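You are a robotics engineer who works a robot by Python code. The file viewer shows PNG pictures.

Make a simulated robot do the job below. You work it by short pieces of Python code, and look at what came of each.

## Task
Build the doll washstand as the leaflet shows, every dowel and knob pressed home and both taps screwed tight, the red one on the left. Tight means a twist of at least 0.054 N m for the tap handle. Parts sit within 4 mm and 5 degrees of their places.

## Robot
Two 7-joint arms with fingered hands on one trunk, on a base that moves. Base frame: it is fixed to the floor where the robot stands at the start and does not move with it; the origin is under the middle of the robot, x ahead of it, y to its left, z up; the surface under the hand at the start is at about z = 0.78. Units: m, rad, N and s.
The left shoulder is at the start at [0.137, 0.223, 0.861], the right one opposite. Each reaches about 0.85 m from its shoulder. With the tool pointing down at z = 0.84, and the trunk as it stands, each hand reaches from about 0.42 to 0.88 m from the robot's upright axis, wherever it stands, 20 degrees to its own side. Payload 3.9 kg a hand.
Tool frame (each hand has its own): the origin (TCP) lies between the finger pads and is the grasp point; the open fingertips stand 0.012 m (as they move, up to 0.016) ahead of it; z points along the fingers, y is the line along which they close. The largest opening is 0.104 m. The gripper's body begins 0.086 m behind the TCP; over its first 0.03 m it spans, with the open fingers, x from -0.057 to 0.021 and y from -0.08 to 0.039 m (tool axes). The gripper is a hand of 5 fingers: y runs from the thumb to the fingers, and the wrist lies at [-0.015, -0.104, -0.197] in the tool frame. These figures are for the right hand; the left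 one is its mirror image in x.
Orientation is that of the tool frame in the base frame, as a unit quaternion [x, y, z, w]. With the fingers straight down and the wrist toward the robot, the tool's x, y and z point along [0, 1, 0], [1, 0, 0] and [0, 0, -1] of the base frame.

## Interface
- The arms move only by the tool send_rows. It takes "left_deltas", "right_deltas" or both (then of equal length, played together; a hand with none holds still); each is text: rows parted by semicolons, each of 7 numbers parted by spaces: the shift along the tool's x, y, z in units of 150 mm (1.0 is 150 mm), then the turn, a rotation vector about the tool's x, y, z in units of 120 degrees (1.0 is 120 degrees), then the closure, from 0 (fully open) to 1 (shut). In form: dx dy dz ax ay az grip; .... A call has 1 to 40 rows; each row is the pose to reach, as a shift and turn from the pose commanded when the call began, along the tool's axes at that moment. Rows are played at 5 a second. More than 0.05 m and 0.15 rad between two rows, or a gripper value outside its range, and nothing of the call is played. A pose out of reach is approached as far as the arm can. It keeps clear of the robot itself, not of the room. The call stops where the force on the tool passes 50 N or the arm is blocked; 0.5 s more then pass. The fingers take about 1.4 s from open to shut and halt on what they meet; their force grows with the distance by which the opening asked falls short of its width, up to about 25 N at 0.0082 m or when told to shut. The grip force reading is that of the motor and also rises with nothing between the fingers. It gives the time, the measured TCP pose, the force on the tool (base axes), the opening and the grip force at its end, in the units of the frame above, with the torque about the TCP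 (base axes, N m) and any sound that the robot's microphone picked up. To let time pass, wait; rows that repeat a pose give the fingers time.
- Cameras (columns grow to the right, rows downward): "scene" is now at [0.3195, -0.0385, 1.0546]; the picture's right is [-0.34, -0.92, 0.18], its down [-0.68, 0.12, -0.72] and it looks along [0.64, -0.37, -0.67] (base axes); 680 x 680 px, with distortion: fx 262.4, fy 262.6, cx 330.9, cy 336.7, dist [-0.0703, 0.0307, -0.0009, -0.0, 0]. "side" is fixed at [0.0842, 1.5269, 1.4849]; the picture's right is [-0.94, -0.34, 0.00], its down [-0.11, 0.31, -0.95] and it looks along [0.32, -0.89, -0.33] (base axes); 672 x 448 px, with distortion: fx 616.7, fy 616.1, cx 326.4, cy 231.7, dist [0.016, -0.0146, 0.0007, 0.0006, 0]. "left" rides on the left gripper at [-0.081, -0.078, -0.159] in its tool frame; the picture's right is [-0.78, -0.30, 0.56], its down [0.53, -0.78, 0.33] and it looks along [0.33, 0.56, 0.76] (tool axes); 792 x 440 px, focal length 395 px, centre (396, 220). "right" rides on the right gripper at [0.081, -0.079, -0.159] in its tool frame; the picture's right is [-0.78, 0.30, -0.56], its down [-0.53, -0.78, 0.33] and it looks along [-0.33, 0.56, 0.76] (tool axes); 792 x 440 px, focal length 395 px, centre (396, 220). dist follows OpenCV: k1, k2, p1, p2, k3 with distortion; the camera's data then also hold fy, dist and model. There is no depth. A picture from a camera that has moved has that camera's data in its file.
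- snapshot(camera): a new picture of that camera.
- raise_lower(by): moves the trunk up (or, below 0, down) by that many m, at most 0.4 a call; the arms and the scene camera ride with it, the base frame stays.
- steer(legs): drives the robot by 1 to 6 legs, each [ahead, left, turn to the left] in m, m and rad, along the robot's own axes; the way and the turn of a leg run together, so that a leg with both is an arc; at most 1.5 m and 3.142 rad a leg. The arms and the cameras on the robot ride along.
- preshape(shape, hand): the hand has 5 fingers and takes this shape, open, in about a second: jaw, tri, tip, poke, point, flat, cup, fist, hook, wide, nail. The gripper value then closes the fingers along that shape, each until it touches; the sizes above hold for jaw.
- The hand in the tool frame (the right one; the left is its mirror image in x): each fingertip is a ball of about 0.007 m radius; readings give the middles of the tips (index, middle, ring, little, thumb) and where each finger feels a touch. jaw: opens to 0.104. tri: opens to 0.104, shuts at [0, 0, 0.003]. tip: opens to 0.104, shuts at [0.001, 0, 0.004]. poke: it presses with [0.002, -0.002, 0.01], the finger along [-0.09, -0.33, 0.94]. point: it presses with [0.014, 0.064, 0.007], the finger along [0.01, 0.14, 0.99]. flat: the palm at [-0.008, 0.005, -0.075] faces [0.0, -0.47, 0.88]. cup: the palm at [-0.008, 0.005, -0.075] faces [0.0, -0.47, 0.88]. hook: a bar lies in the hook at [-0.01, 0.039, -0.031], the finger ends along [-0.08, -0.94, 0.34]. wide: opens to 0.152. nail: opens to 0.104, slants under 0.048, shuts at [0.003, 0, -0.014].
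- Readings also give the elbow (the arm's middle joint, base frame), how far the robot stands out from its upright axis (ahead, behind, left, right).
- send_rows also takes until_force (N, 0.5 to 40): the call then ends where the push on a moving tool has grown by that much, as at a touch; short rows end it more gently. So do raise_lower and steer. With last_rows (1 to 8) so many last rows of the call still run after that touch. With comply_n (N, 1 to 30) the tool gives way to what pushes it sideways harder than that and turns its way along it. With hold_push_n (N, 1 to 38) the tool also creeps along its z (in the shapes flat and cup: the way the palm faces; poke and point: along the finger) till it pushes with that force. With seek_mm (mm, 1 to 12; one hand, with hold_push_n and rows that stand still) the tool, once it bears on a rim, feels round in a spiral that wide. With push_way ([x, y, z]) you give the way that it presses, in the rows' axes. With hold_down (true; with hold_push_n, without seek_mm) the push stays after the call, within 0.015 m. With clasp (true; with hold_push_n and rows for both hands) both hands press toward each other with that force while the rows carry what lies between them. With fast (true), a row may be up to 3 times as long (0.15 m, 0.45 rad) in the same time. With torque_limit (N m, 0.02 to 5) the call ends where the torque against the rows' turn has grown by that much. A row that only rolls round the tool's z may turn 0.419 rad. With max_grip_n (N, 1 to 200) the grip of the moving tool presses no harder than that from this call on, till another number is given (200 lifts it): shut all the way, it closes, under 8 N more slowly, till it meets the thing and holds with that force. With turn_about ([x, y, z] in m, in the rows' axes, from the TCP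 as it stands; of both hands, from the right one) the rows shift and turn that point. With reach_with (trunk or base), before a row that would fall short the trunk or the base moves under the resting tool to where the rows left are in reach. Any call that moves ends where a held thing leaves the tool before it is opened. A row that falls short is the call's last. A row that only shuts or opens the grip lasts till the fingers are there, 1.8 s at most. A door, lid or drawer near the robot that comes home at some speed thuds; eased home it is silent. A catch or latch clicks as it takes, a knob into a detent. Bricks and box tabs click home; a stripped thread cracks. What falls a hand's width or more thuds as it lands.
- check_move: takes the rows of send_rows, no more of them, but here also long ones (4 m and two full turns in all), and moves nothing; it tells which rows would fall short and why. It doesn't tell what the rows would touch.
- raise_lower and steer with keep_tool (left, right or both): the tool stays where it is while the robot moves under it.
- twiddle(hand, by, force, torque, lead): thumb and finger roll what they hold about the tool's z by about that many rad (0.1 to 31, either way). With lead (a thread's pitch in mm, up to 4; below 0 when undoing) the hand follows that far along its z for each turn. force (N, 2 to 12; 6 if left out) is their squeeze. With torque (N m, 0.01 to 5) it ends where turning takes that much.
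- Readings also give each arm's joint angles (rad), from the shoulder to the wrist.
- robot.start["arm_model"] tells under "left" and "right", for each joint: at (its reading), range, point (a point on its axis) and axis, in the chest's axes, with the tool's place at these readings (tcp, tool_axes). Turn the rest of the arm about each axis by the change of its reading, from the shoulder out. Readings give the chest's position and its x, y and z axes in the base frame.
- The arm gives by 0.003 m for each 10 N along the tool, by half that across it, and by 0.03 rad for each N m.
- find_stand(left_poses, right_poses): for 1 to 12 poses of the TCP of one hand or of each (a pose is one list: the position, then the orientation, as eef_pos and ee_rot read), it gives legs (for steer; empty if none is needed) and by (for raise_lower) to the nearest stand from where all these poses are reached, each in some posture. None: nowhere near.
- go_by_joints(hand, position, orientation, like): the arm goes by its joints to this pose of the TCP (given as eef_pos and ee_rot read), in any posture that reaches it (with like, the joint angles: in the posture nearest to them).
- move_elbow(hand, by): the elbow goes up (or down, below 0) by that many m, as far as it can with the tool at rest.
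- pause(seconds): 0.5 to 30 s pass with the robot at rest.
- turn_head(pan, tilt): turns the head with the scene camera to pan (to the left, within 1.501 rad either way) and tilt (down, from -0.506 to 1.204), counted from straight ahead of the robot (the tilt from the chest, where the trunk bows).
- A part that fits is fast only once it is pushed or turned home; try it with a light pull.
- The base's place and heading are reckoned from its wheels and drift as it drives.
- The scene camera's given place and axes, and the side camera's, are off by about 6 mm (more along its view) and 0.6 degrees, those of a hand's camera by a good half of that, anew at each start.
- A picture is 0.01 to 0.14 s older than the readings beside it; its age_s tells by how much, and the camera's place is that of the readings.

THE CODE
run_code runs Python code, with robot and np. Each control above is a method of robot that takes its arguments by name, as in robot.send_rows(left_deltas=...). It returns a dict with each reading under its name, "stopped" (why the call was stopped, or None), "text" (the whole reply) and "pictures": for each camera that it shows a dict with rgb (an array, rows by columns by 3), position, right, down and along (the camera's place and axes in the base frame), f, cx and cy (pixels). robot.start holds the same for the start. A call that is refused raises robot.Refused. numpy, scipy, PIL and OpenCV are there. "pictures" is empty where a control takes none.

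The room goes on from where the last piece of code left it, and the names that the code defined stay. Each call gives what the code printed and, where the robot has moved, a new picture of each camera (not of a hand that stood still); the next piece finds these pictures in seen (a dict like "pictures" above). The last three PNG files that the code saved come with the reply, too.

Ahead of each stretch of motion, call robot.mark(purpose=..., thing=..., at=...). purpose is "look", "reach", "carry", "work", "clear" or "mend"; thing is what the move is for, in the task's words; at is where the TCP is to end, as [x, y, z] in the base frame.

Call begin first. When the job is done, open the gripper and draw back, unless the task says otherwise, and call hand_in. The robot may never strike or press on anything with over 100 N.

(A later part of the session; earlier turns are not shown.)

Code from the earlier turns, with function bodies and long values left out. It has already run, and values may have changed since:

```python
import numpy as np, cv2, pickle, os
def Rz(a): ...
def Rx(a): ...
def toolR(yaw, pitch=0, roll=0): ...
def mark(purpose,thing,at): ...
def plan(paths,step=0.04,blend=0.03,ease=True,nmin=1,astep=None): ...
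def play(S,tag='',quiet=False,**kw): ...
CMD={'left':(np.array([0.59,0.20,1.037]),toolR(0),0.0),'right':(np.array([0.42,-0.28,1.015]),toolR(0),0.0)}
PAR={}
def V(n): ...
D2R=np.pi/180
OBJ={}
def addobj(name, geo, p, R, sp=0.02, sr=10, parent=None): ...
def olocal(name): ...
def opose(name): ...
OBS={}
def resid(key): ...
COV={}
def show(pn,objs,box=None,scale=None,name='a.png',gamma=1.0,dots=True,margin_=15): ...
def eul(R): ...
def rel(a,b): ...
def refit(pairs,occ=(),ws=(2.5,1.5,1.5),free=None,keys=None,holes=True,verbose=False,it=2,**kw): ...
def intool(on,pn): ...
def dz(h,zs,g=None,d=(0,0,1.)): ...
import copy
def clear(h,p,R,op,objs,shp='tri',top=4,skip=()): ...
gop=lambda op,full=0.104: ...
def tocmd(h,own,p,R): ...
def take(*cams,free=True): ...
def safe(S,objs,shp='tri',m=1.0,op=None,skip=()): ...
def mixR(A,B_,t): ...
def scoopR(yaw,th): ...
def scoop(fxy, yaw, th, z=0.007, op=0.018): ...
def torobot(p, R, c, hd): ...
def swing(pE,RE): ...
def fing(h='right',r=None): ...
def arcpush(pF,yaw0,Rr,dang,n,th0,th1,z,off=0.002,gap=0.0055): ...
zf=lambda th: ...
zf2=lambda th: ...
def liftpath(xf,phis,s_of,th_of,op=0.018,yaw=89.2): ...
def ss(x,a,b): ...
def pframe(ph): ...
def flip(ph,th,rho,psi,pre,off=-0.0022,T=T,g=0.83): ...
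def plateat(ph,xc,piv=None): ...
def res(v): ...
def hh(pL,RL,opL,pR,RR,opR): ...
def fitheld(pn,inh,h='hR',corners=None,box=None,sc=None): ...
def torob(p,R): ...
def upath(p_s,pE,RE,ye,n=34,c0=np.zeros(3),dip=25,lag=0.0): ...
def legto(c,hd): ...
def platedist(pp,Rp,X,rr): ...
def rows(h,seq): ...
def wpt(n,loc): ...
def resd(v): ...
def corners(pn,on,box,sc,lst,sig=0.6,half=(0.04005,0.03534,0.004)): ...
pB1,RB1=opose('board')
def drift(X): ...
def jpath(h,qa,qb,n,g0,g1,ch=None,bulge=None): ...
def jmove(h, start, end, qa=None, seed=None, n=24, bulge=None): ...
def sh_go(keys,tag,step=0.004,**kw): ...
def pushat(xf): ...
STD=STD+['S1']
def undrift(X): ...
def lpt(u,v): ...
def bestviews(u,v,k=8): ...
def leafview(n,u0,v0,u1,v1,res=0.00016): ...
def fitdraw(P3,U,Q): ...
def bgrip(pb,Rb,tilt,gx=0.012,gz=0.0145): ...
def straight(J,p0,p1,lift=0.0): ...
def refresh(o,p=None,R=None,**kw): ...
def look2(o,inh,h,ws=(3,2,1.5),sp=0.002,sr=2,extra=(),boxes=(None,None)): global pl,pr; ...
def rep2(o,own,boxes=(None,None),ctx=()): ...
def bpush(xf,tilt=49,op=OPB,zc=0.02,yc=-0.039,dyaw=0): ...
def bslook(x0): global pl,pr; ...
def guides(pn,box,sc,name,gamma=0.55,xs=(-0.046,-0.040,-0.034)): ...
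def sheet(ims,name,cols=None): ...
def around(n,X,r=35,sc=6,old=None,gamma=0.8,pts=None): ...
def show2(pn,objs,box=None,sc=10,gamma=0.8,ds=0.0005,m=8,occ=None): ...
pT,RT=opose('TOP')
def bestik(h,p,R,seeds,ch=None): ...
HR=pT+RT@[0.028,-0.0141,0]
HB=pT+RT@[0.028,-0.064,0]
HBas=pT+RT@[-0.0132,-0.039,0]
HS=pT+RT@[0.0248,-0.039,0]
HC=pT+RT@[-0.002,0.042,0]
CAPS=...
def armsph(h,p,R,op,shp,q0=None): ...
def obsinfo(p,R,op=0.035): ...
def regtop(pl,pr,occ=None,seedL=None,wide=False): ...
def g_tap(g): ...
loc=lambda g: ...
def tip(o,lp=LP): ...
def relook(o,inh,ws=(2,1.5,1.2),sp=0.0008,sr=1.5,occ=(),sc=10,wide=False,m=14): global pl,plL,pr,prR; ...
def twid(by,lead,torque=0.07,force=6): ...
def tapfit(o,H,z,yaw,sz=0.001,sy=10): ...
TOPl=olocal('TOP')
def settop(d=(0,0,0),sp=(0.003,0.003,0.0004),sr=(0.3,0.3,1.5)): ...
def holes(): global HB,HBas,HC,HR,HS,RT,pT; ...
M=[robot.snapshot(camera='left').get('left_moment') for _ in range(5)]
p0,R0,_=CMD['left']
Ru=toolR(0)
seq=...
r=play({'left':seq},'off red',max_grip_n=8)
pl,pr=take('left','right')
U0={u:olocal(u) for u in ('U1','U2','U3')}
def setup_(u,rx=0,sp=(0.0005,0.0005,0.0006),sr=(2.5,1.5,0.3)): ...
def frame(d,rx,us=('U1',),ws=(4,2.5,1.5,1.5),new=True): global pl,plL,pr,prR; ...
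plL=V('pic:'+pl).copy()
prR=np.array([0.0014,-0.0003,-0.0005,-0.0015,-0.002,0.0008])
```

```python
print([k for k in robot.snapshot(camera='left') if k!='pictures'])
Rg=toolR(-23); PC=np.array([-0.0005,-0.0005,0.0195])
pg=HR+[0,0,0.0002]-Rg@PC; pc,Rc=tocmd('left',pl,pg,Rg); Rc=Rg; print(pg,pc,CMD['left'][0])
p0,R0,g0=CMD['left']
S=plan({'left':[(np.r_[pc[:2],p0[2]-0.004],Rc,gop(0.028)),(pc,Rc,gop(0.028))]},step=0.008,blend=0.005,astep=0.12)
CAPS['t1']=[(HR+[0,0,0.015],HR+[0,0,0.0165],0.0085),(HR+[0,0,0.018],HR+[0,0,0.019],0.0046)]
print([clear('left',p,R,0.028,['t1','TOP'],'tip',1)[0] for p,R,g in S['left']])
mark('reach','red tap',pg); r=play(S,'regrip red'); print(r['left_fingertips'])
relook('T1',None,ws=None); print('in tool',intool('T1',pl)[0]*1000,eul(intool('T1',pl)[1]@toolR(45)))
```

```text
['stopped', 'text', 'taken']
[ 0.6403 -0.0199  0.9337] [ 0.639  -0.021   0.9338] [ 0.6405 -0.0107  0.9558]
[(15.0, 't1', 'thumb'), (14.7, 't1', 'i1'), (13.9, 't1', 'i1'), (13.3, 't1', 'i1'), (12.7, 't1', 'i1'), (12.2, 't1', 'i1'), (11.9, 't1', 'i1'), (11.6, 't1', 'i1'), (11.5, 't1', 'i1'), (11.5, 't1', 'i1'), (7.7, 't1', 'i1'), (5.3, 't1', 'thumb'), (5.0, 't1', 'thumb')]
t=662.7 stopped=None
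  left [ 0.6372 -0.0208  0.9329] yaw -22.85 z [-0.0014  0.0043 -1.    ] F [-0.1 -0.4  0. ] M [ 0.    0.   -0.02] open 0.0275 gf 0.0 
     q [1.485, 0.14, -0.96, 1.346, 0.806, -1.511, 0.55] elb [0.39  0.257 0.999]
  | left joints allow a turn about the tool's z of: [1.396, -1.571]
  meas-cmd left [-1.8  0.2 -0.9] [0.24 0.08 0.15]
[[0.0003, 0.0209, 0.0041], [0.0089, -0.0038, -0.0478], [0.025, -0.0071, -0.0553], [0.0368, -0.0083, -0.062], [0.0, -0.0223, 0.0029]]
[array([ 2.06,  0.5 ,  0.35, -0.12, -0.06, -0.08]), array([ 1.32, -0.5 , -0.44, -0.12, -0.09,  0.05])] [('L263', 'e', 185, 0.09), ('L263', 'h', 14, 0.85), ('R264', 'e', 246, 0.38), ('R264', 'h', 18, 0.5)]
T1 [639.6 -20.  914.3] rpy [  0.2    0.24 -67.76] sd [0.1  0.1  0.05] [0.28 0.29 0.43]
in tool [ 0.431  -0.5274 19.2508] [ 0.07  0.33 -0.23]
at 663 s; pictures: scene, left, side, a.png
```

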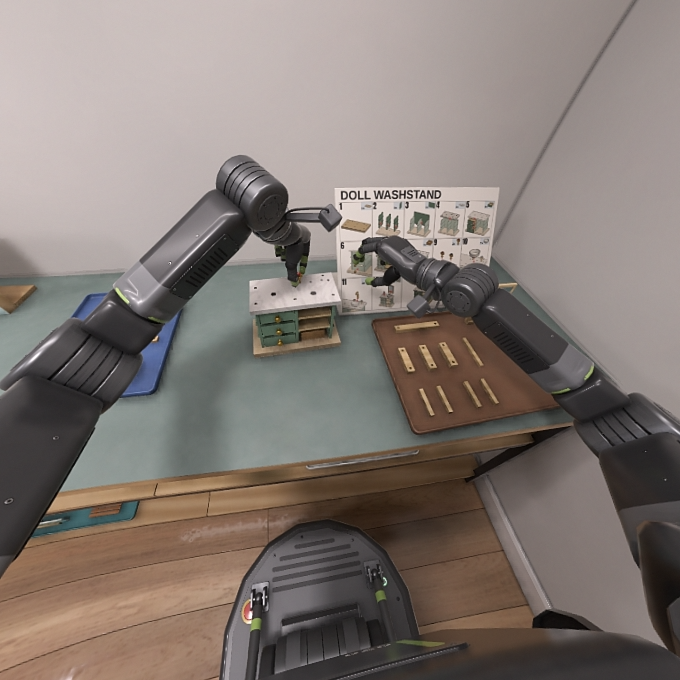

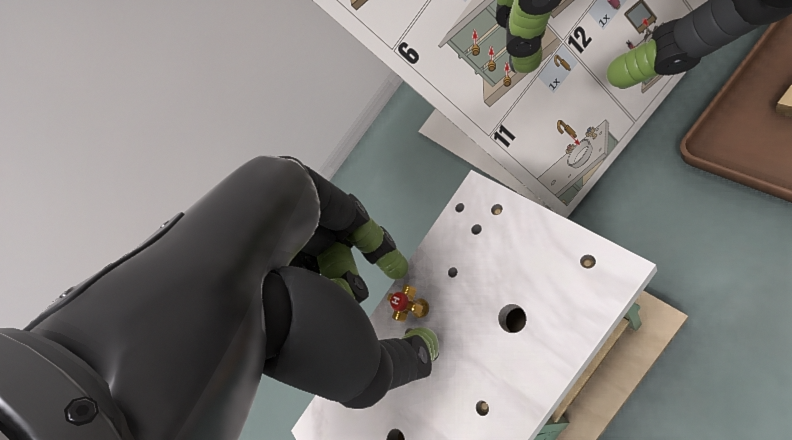

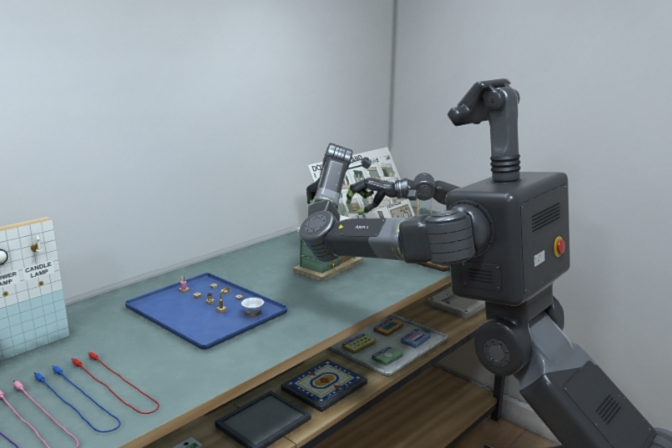

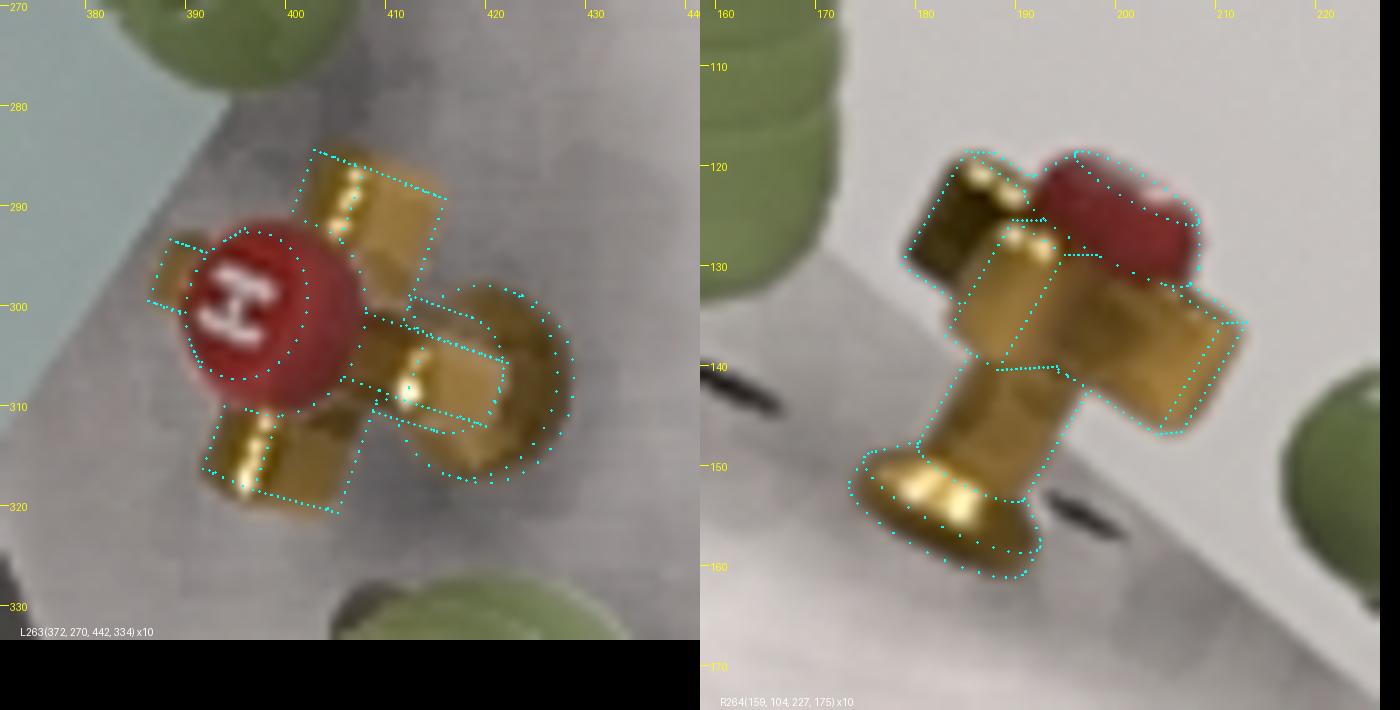

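```python
mark('work','red tap',pg)
r=play(dz('left',[0],g=1.0),'close red',max_grip_n=6); fing('left')
def turnrows(axis_tool,angs,lead=0.0015,d=(0,0,0)):
    p0,R0,g0=CMD['left']; c=p0+R0@np.r_[axis_tool[:2],0]
    return {'left':[(c+Rz(-a)@(p0-c)-[0,0,lead*a/360]+np.array(d)*k/len(angs),Rz(-a)@R0,g0) for k,a in enumerate(angs,1)]}
axT=intool('T1',pl)[0]
r=play(turnrows(axT,np.arange(3,46,3.0)),'tighten red',torque_limit=0.08); fing('left')
frame(olocal('TOP')[0]-TOPl[0],2); tapfit('T1',HR,0.0002,-75,sy=10)
```

```text
t=664.2 stopped=None
  left [ 0.6394 -0.0212  0.9335] yaw -22.75 z [-0.0014  0.0043 -1.    ] F [ 0.4  0.7 -0.1] M [0.01 0.   0.03] open 0.0096 gf 2.8 
     q [1.485, 0.14, -0.96, 1.346, 0.805, -1.511, 0.552] elb [0.39  0.257 0.999]
  | left_mean force: [0.62, 0.21, 0.06]
  | left_touch: [[-0.0041, 0.0061, 0.0043], -, -, -, [-0.0018, -0.0093, 0.0025]]
  | right_mean force: [0.1, 0.03, 0.14]
  | left joints allow a turn about the tool's z of: [1.396, -1.571]
  meas-cmd left [ 0.3 -0.2 -0.3] [0.24 0.08 0.25]
   i [647.5 -26.3 929.3] tool [-1.6  9.5  4.2] touch-mid W [-4.1 -1.  -0.1]
   m [639.4 -11.6 985.6] tool [  9.   -3.8 -52.1] touch-mid W None
   t [627.  -15.5 932.1] tool [  0.4 -13.6   1.4] touch-mid W [ 3.1 -3.7 -1.1]
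t=665.9 stopped=stopped in row 5 (left hand): the torque grew by the amount asked; the commanded pose is now the measured one
  left [ 0.6394 -0.021   0.9329] yaw -35.18 z [-0.0006  0.0072 -1.    ] F [ 2.5  1.4 -0.3] M [-0.01 -0.06  0.11] open 0.0107 gf 5.9 
     q [1.48, 0.155, -0.927, 1.306, 0.925, -1.449, 0.302] elb [0.389 0.263 0.997]
  | left_touch: [[-0.0046, 0.0079, 0.0039], -, -, -, [0.0023, -0.0095, 0.0025]]
  | left joints allow a turn about the tool's z of: [1.047, -1.745]
  | stopped in row 5 (left hand): the torque grew by the amount asked; the commanded pose is now the measured one
  meas-cmd left [0. 0. 0.] [0. 0. 0.]
   i [646.3 -27.8 928.6] tool [-1.6  9.5  4.2] touch-mid W [-3.  -1.5  0.3]
   m [641.8 -13.2 991.1] tool [  8.1  -2.9 -58.1] touch-mid W None
   t [627.2 -14.5 931. ] tool [ -1.7 -13.8   2. ] touch-mid W [ 5.8  0.8 -0.5]
TOP [ -1.08  -5.58 120.46] [-0.28 -0.05 -0.05] [0.19 0.17 0.22]
U1 [  0.47 -78.34   0.38] [ 2.06  0.12 -0.27] [0.27 0.16 0.29]
[array([ 2.19,  0.91,  0.62, -0.13, -0.1 , -0.02]), array([ 1.43, -0.45, -0.34, -0.12, -0.09,  0.03])] [('L265', 'e', 200, 0.14), ('L265', 'h', 16, 1.16), ('R266', 'e', 244, 0.39), ('R266', 'h', 16, 0.32)]
T1 over hole [-0.07  0.03  0.31] [ -0.5    0.   -69.77] in tool [-1.54 -1.16 18.79]
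at 666 s; pictures: scene, left, side, a.png
```

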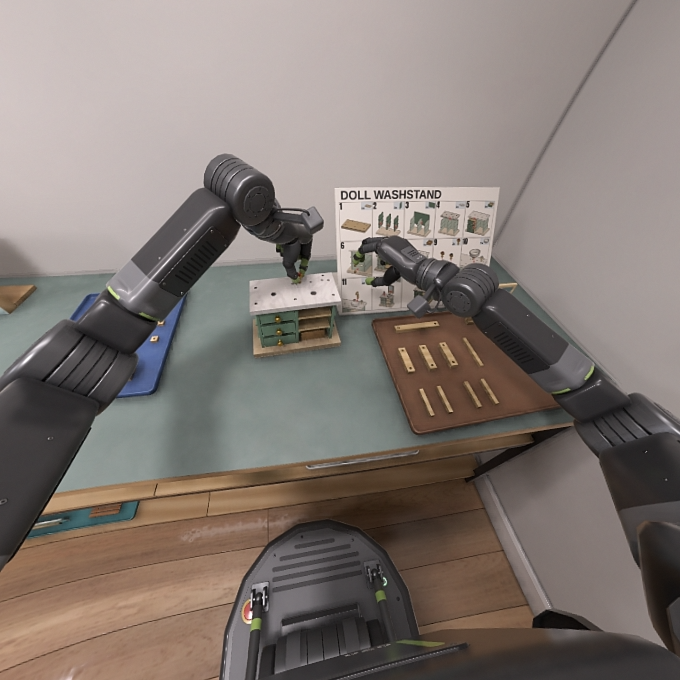

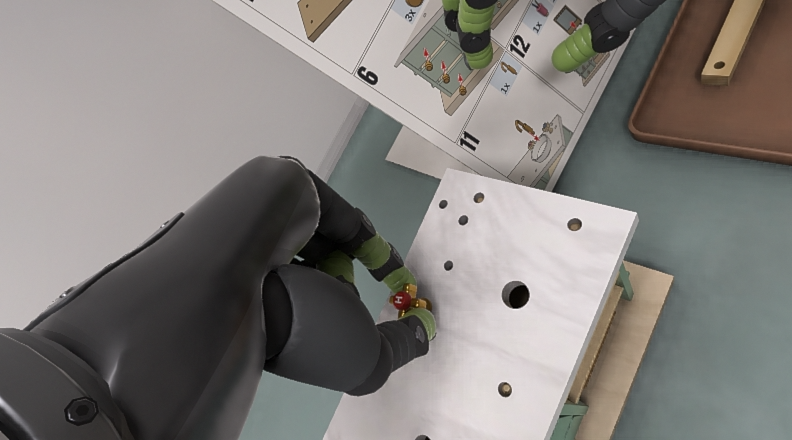

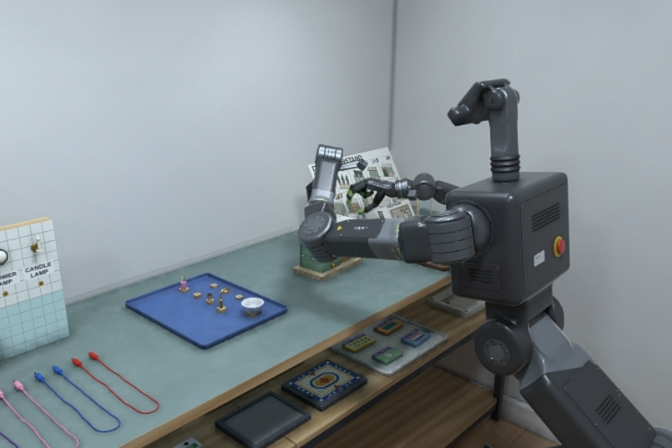

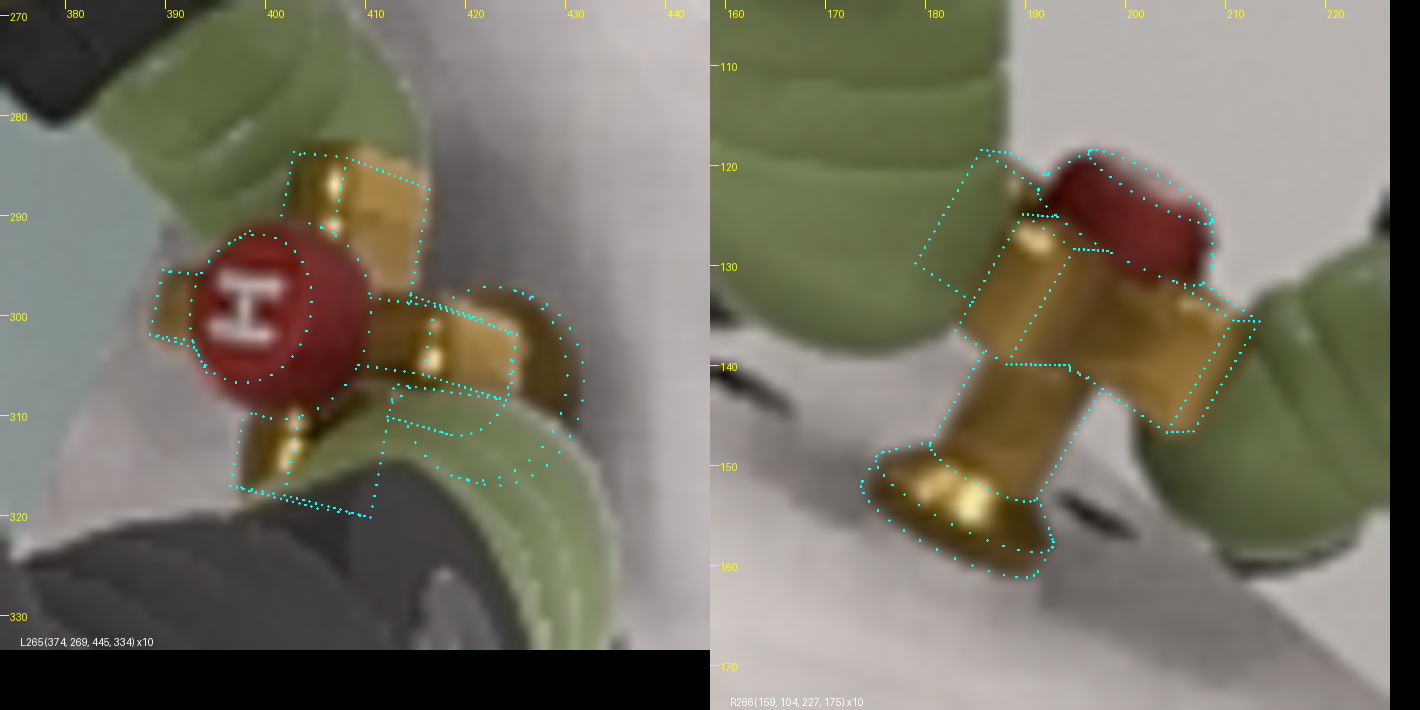

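```python
axT=intool('T1',pl)[0]; p0,R0,g0=CMD['left']; Ru=Rz(9)@R0; d=RB1@np.array([0.0017,0.0095,0])
seq=[(p0+d*t,mixR(R0,Ru,min(1,t*3)),g0) for t in (0.15,0.35,0.55,0.75,0.9,1.0)]
mark('mend','marble top',seq[-1][0]); r=play({'left':seq},'plumb frame',until_force=8); fing('left')
frame(np.array([0.0003,0.0015,0])-np.r_[TOPl[0][:2],0],0,ws=(6,4,2.5,1.5,1.5)); tapfit('T1',HR,0.0002,-70,sy=10); show(pr,STD+['bs'],name='b.png',box=(0,120,310,440),gamma=0.7)
```

```text
t=667.6 stopped=None
  left [ 0.638  -0.0116  0.9336] yaw -26.71 z [-0.0011  0.0071 -1.    ] F [-1.1 -1.   0.6] M [0.01 0.03 0.08] open 0.0099 gf 5.9 
     q [1.477, 0.164, -0.939, 1.344, 0.845, -1.496, 0.461] elb [0.39  0.267 0.998]
  | left_touch: [[-0.0033, 0.0055, 0.0043], -, -, -, [0.002, -0.0086, 0.0025]]
  | left joints allow a turn about the tool's z of: [1.222, -1.745]
  meas-cmd left [-2.6 -0.2  0.7] [ 0.01 -0.03 -0.52]
   i [645.3 -15.7 929.8] tool [-0.4  8.4  3.8] touch-mid W [-3.9 -1.3 -0.5]
   m [638.8  -3.2 992.3] tool [  8.2  -3.3 -58.6] touch-mid W None
   t [625.   -5.8 930.7] tool [ -0.7 -14.2   3. ] touch-mid W [ 6.2 -0.1  0.5]
TOP [ -1.01   3.62 120.49] [-0.34  0.19  0.15] [0.33 0.17 0.23]
U1 [  1.74 -77.24  -0.17] [ 0.17 -1.84 -1.64] [0.3  0.17 0.3 ]
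[array([ 0.11,  1.29,  3.55, -0.08, -0.16,  0.02]), array([ 1.3 , -0.49,  0.03, -0.19, -0.03,  0.18])] [('L267', 'e', 136, 0.07), ('L267', 'h', 8, 2.06), ('R268', 'e', 232, 0.42), ('R268', 'h', 14, 0.3)]
T1 over hole [ 0.03 -0.02  0.37] [ -0.32  -0.04 -70.97] in tool [-0.84  0.7  22.09]
b.png box (0, 120, 310, 440) scale 3.125
at 668 s; pictures: scene, left, side, a.png, b.png
```

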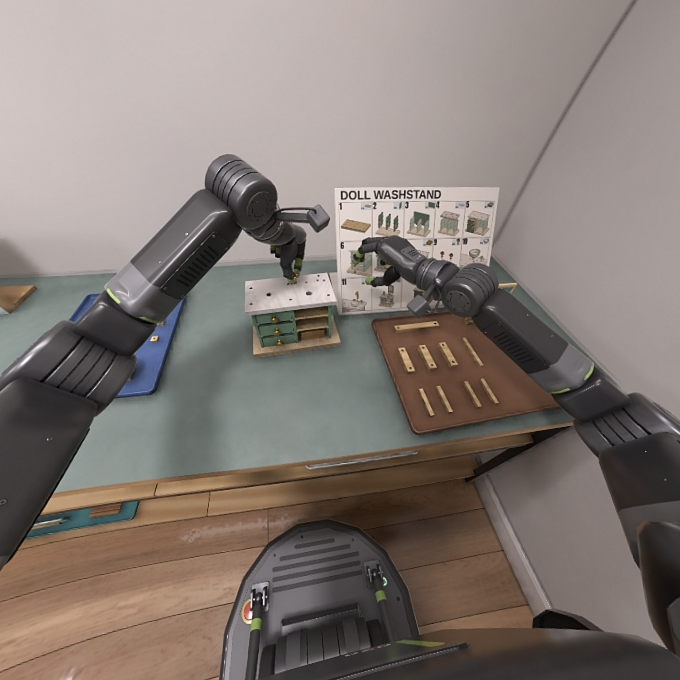

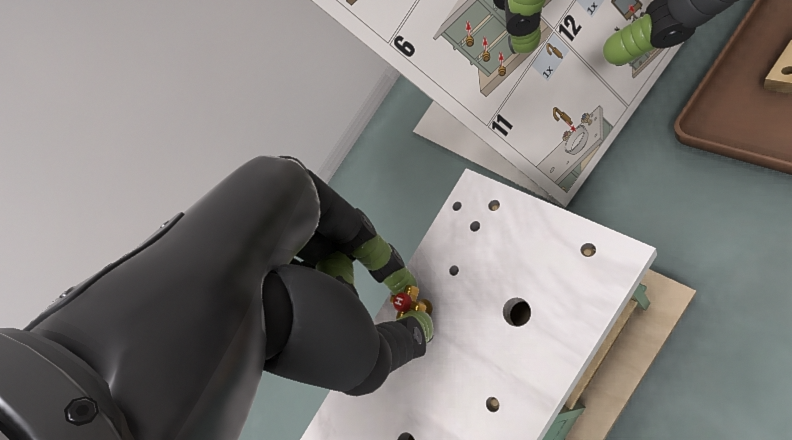

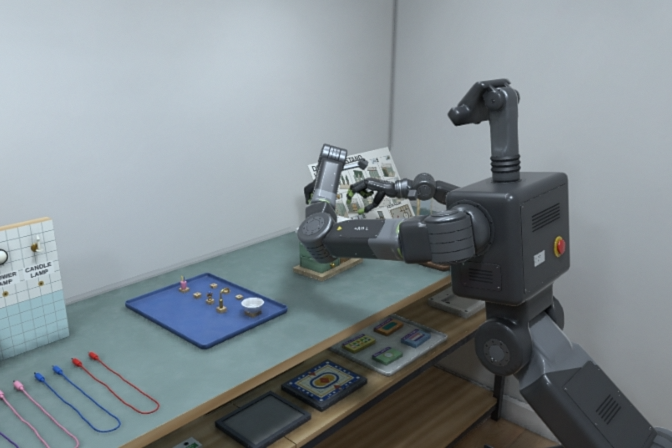

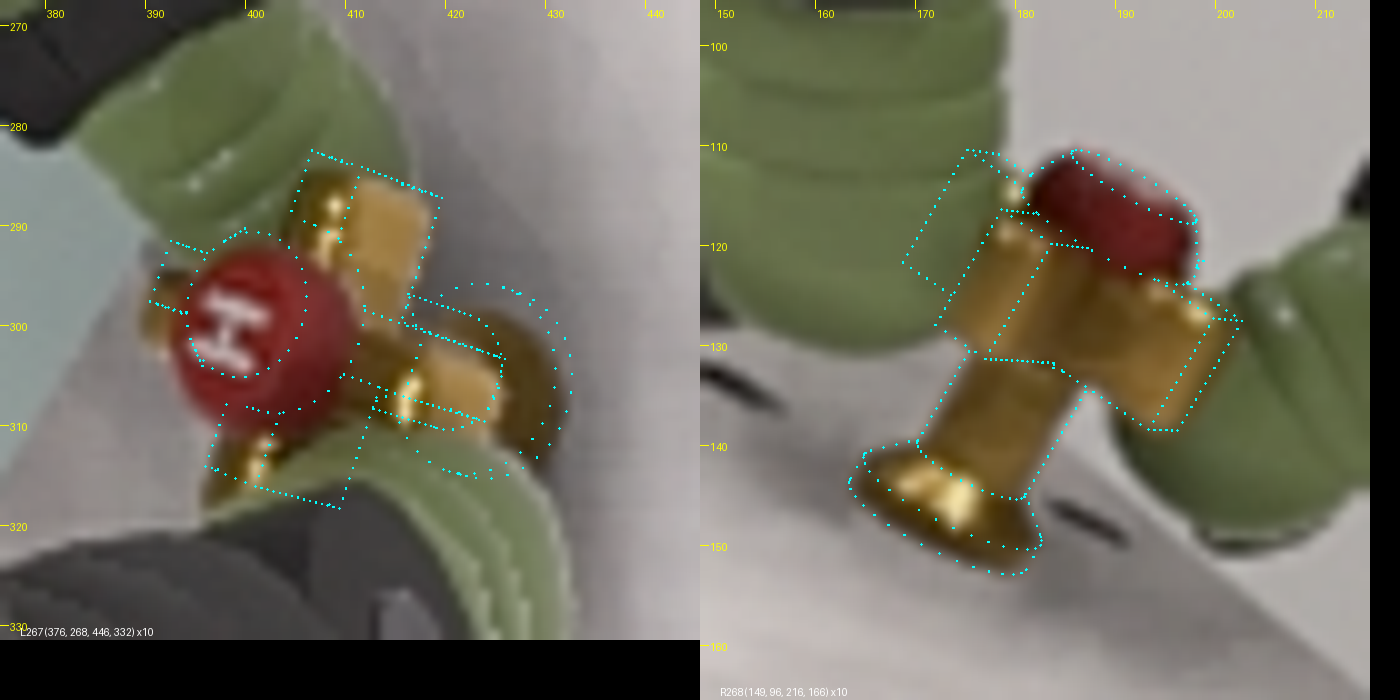

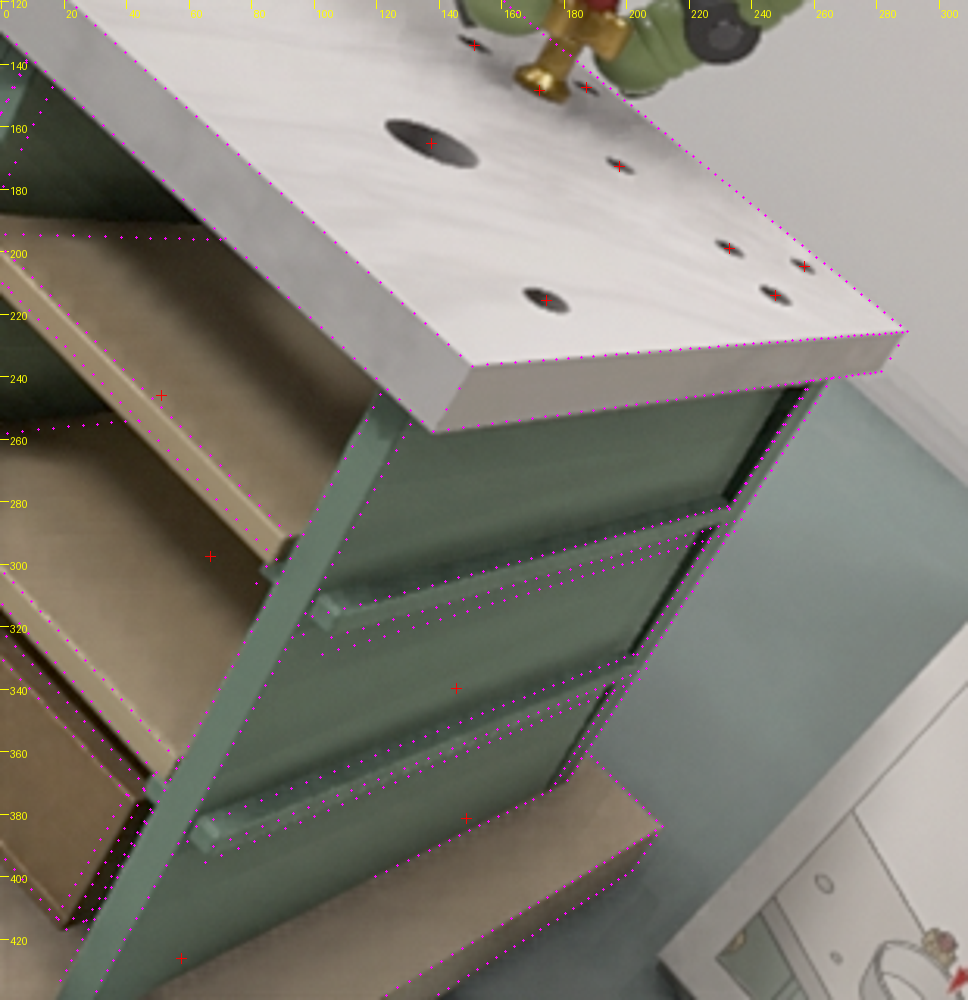

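```python
def frame(y,x=0.0,us=('U1',),ws=(3,2,1.5,1.5),new=True,rx=None):
    global pl,pr,plL,prR
    if new: pl,pr=take('left','right')
    for n,s in ((pl,plL),(pr,prR)):
        PAR['pic:'+n]['v'][:]=s; PAR['pic:'+n]['m'][:]=s; PAR['pic:'+n]['s'][:3]=0.0005 if n[0]=='R' else [0.0012,0.0012,0.0005]
    settop(np.array([x,y,0])-np.r_[TOPl[0][:2],0],sp=(0.003,0.003,0.0003),sr=(0.15,0.15,1))
    refit([(pr,'board')],occ=STD,free=['pic:'+pr],ws=(2,1.5))
    refit([(pr,'board'),(pl,'board'),(pr,'TOP'),(pl,'TOP')],occ=STD,free=['pic:'+pr,'pic:'+pl,'obj:TOP'],ws=ws)
    yy=olocal('TOP')[0][1]
    for u in U0: setup_(u,-np.degrees(yy*0.8/0.112) if rx is None else rx,sp=(0.0002,0.0003,0.0003),sr=(1,0.2,0.1))
    if us: refit([(pr,u) for u in us],occ=STD,free=['obj:'+u for u in us],ws=(2.5,1.5,1.5))
    plL=V('pic:'+pl).copy(); prR=V('pic:'+pr).copy(); holes()
    for o in ('TOP',)+tuple(us): print(o,np.round(olocal(o)[0]*1000,2),eul(olocal(o)[1]),np.round(COV['obj:'+o][:3]*1000,2))
    print([np.round(np.r_[V('pic:'+n)[:3]*1000,V('pic:'+n)[3:]/D2R],2) for n in (pl,pr)],[(n,k,len(resid((n,'TOP',k))),round(float(np.median(np.abs(resid((n,'TOP',k))))),2)) for n in (pl,pr) for k in 'eh' if (n,'TOP',k) in OBS])
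plL=V('pic:L265').copy(); prR=V('pic:R266').copy()
frame(0.0035,-0.001,new=False,ws=(4,3,2,1.5)); tapfit('T1',HR,0.0002,-70,sy=10); show(pr,STD+['bs'],name='b.png',box=(0,120,310,440),gamma=0.7); show(pl,STD,name='c.png',box=(290,160,720,440))
```

```text
TOP [ -0.79   3.56 120.28] [-0.29  0.09  0.05] [0.26 0.16 0.19]
U1 [  0.23 -77.9    0.42] [-2.15 -0.1   0.02] [0.13 0.09 0.16]
[array([ 2.57,  0.69,  0.37, -0.07, -0.07, -0.08]), array([ 1.31, -0.5 , -0.37, -0.13, -0.14,  0.08])] [('L267', 'e', 190, 0.08), ('L267', 'h', 14, 0.98), ('R268', 'e', 232, 0.38), ('R268', 'h', 14, 0.32)]
T1 over hole [0.07 0.1  0.3 ] [ -0.36  -0.26 -69.96] in tool [-1.25 -1.54 19.14]
b.png box (0, 120, 310, 440) scale 3.125
c.png box (290, 160, 720, 440) scale 3.023
at 668 s; pictures: a.png, b.png, c.png
```

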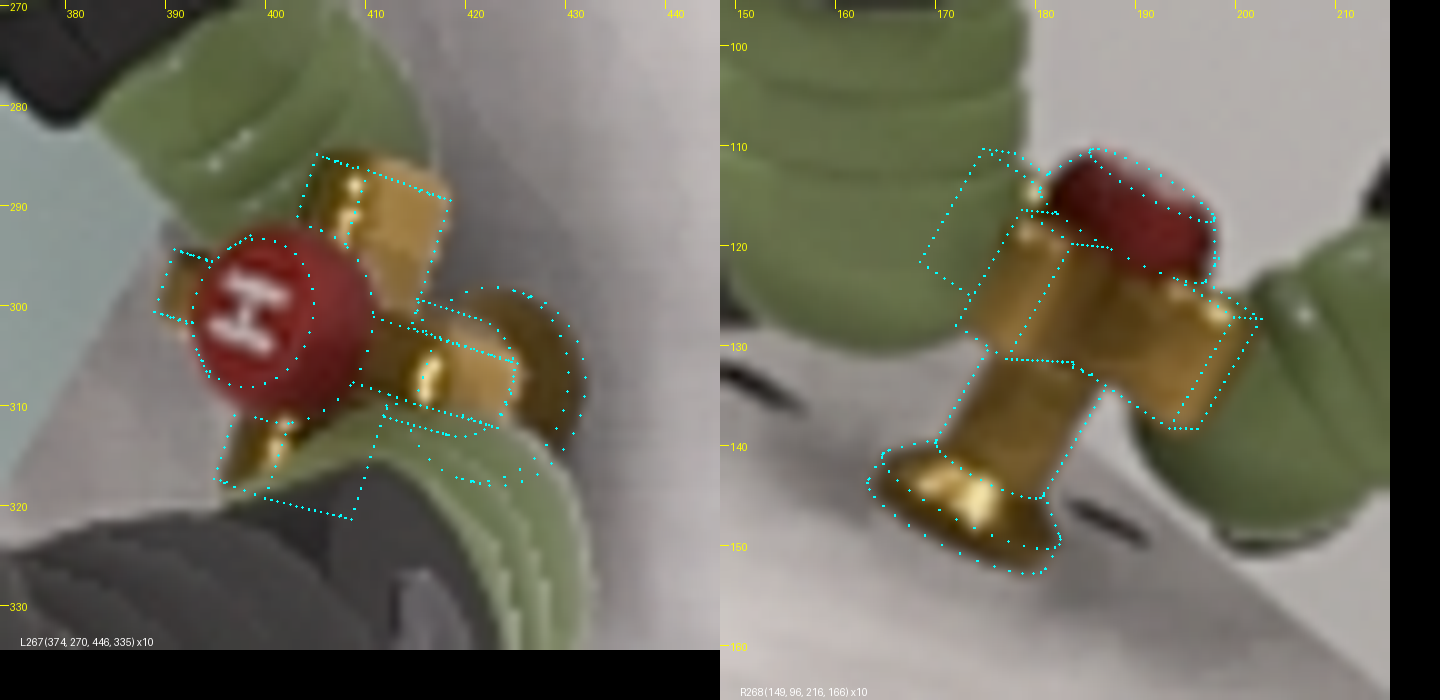

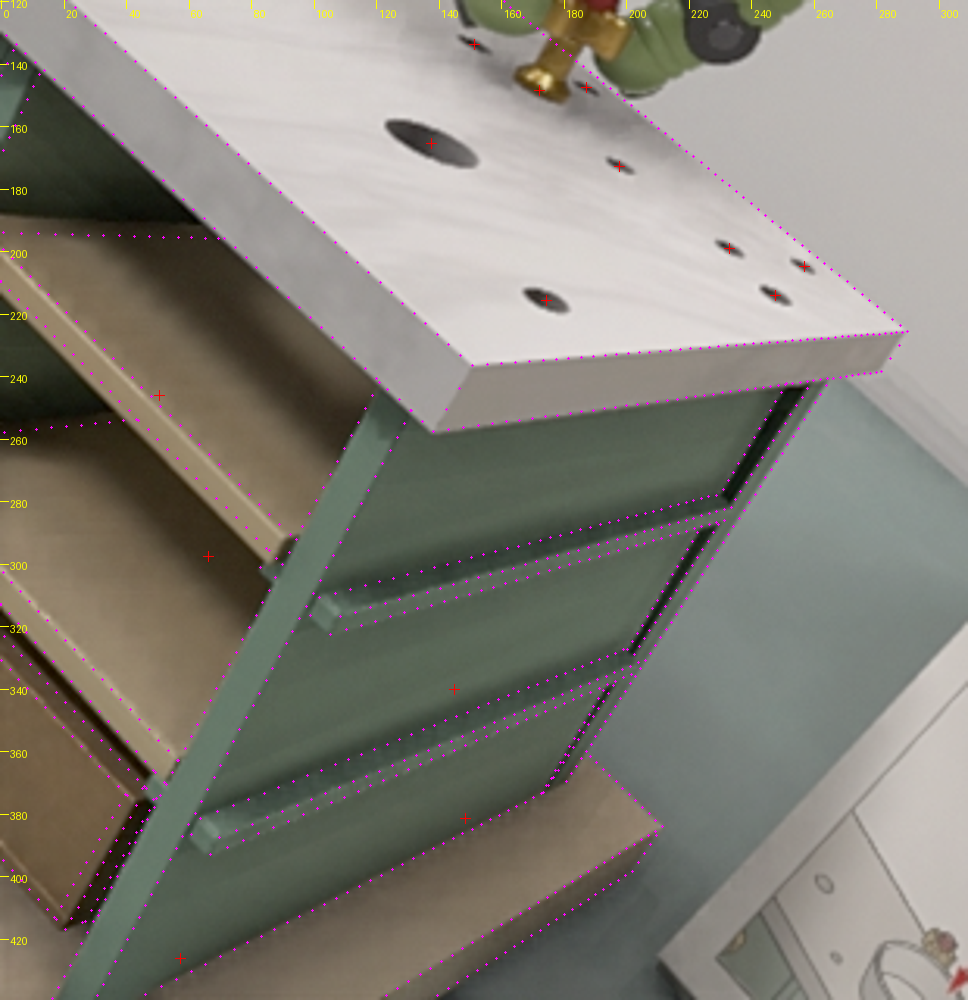

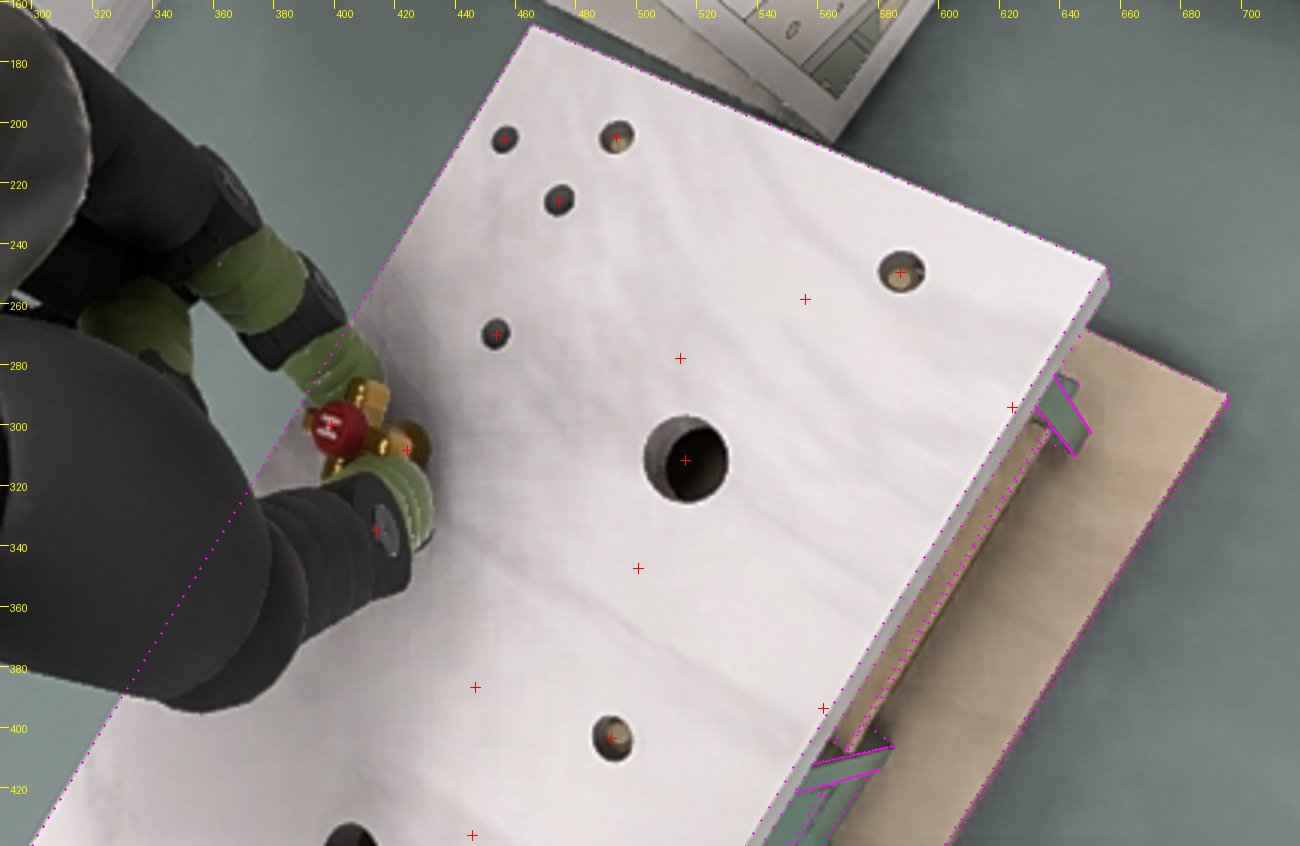

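```python
p0,R0,g0=CMD['left']; d=RB1@np.array([0.0006,-0.0047,0]); Ru=Rz(1.5)@R0
r=play({'left':[(p0+d*t,Ru,g0) for t in (0.4,0.8,1.0)]},'plumb back'); fing('left')
frame(-0.0003,-0.0006,ws=(4,3,2,1.5)); show(pr,STD+['bs'],name='b.png',box=(0,120,310,440),gamma=0.7)
```

```text
t=668.4 stopped=None
  left [ 0.6401 -0.0158  0.9328] yaw -25.07 z [-0.004   0.0072 -1.    ] F [-1.1 -0.4  0. ] M [0.01 0.01 0.01] open 0.0098 gf 6.9 
     q [1.484, 0.147, -0.946, 1.33, 0.826, -1.504, 0.492] elb [0.391 0.259 1.   ]
  | left_touch: [[-0.0037, 0.0052, 0.0037], -, -, -, [0.0019, -0.0102, 0.0027]]
  | left joints allow a turn about the tool's z of: [1.222, -1.571]
  meas-cmd left [-1.4  0.4 -0.1] [ 0.01  0.13 -0.38]
   i [647.5 -19.7 928.9] tool [-0.4  8.4  3.8] touch-mid W [-4.3 -1.6  0.1]
   m [640.8  -7.4 991.5] tool [  8.2  -3.3 -58.6] touch-mid W None
   t [627.8 -10.5 929.8] tool [ -0.4 -13.3   3.1] touch-mid W [3.8 0.8 0.4]
TOP [ -0.01   0.06 120.19] [-0.27  0.1  -0.29] [0.26 0.16 0.19]
U1 [  0.29 -78.01   0.19] [-0.51  0.2   0.02] [0.14 0.09 0.16]
[array([ 2.17,  0.85,  0.59, -0.04, -0.08, -0.12]), array([ 1.3 , -0.4 , -0.48, -0.11, -0.15,  0.07])] [('L269', 'e', 186, 0.13), ('L269', 'h', 16, 0.74), ('R270', 'e', 239, 0.4), ('R270', 'h', 18, 0.35)]
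b.png box (0, 120, 310, 440) scale 3.125
at 668 s; pictures: scene, left, side, b.png
```

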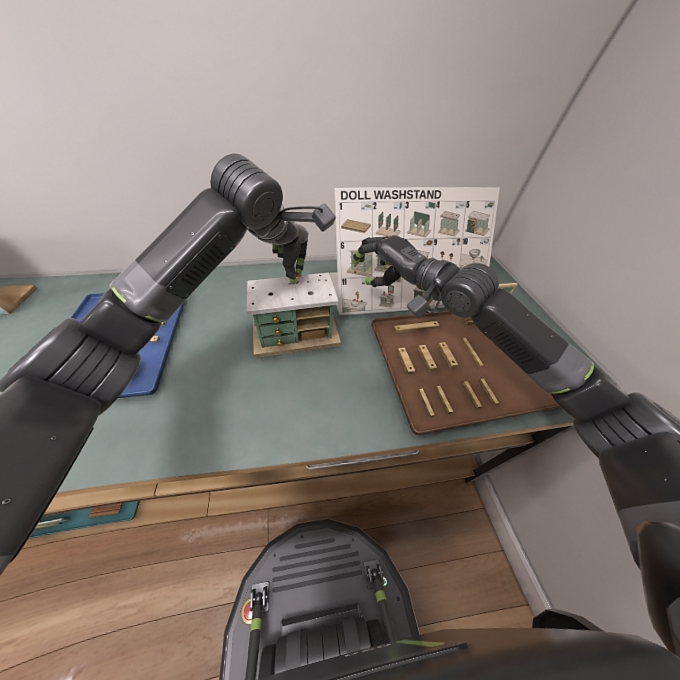

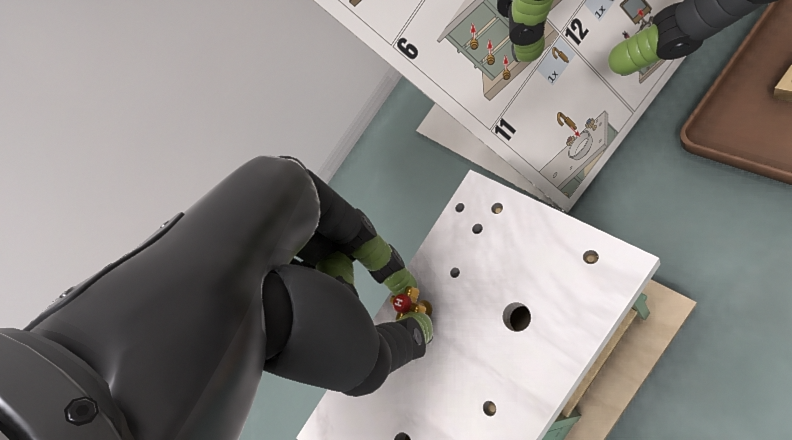

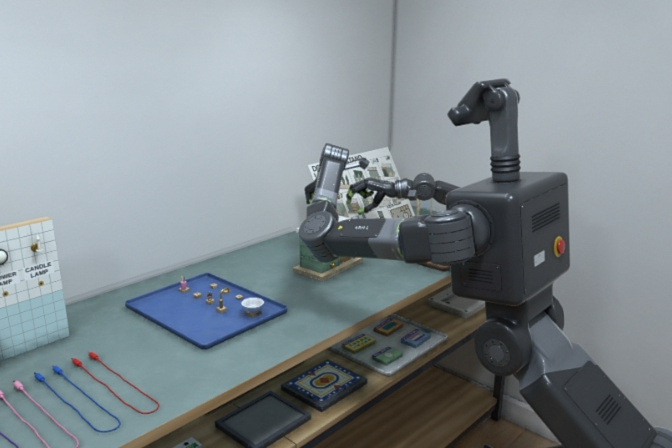

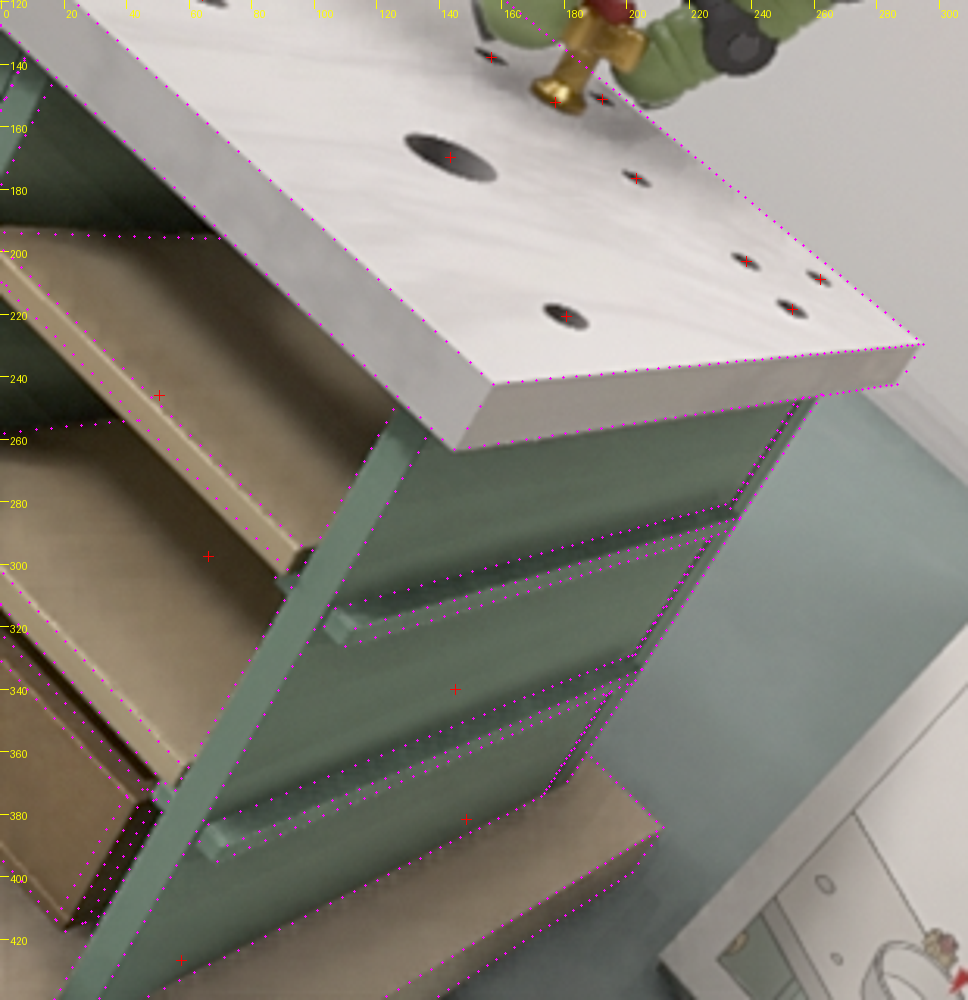

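```python
tapfit('T1',HR,0.0002,-70,sy=5); p_,R_=rel('T1','TOP'); addobj('RED','tap',p_,R_,parent='TOP')
mark('clear','red tap',CMD['left'][0]+[0,0,0.03])
r=play(dz('left',[0],g=gop(0.028)),'open red',quiet=True); print(r['left_opening'])
p0,R0,g0=CMD['left']; Rg=toolR(45); ptb=opose('TB')[0]; pa=ptb+[-0.001,0,0.0198+0.028]
wL=[(p0+[0,0,0.028],R0,g0),(p0+[0,0.04,0.045],mixR(R0,Rg,0.1),g0),(np.array([0.655,0.25,0.93]),mixR(R0,Rg,0.65),g0),(pa+[0,-0.01,0.03],Rg,g0),(pa,Rg,g0)]
S=plan({'left':wL},step=0.045,blend=0.02)
ok=safe(S,STD+['RED','cup','blue','spout','basin'],'tip',m=3)
if ok:
    mark('reach','blue tap',pa); r=play(S,'to blue tap',max_grip_n=5)
    pl=take('left'); sheet([show2(pl,['HB','TB'],m=25,sc=8)],'a.png')
```

```text
T1 over hole [-0.05  0.03  0.35] [ -0.66   0.69 -67.97] in tool [-1.04 -2.11 19.13]
0.0281
left clear [(8.0, 'RED', 'thumb', 0), (11.5, 'RED', 'thumb', 1), (14.1, 'blue', 'i1', 40)]
left 14 rows; sim err 0.0001 margin 0.28 elbow zmin 0.96 q end [ 1.24  0.73 -0.82  1.33  0.52 -1.58  1.09] elb [0.3  0.43 0.96]
every row is in reach
t=674.0 stopped=None
  left [0.6646 0.4011 0.8378] yaw 44.35 z [-0.0017 -0.0078 -1.    ] F [-0.1 -0.   0.8] M [0.   0.   0.03] open 0.0281 gf 0.1 
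     q [1.244, 0.731, -0.82, 1.33, 0.532, -1.576, 1.084] elb [0.302 0.432 0.956]
  | left joints allow a turn about the tool's z of: [1.92, -1.222]
  meas-cmd left [ 2.1 -0.6 -1.4] [-0.45  0.09 -0.65]
at 674 s; pictures: scene, left, side, a.png
```

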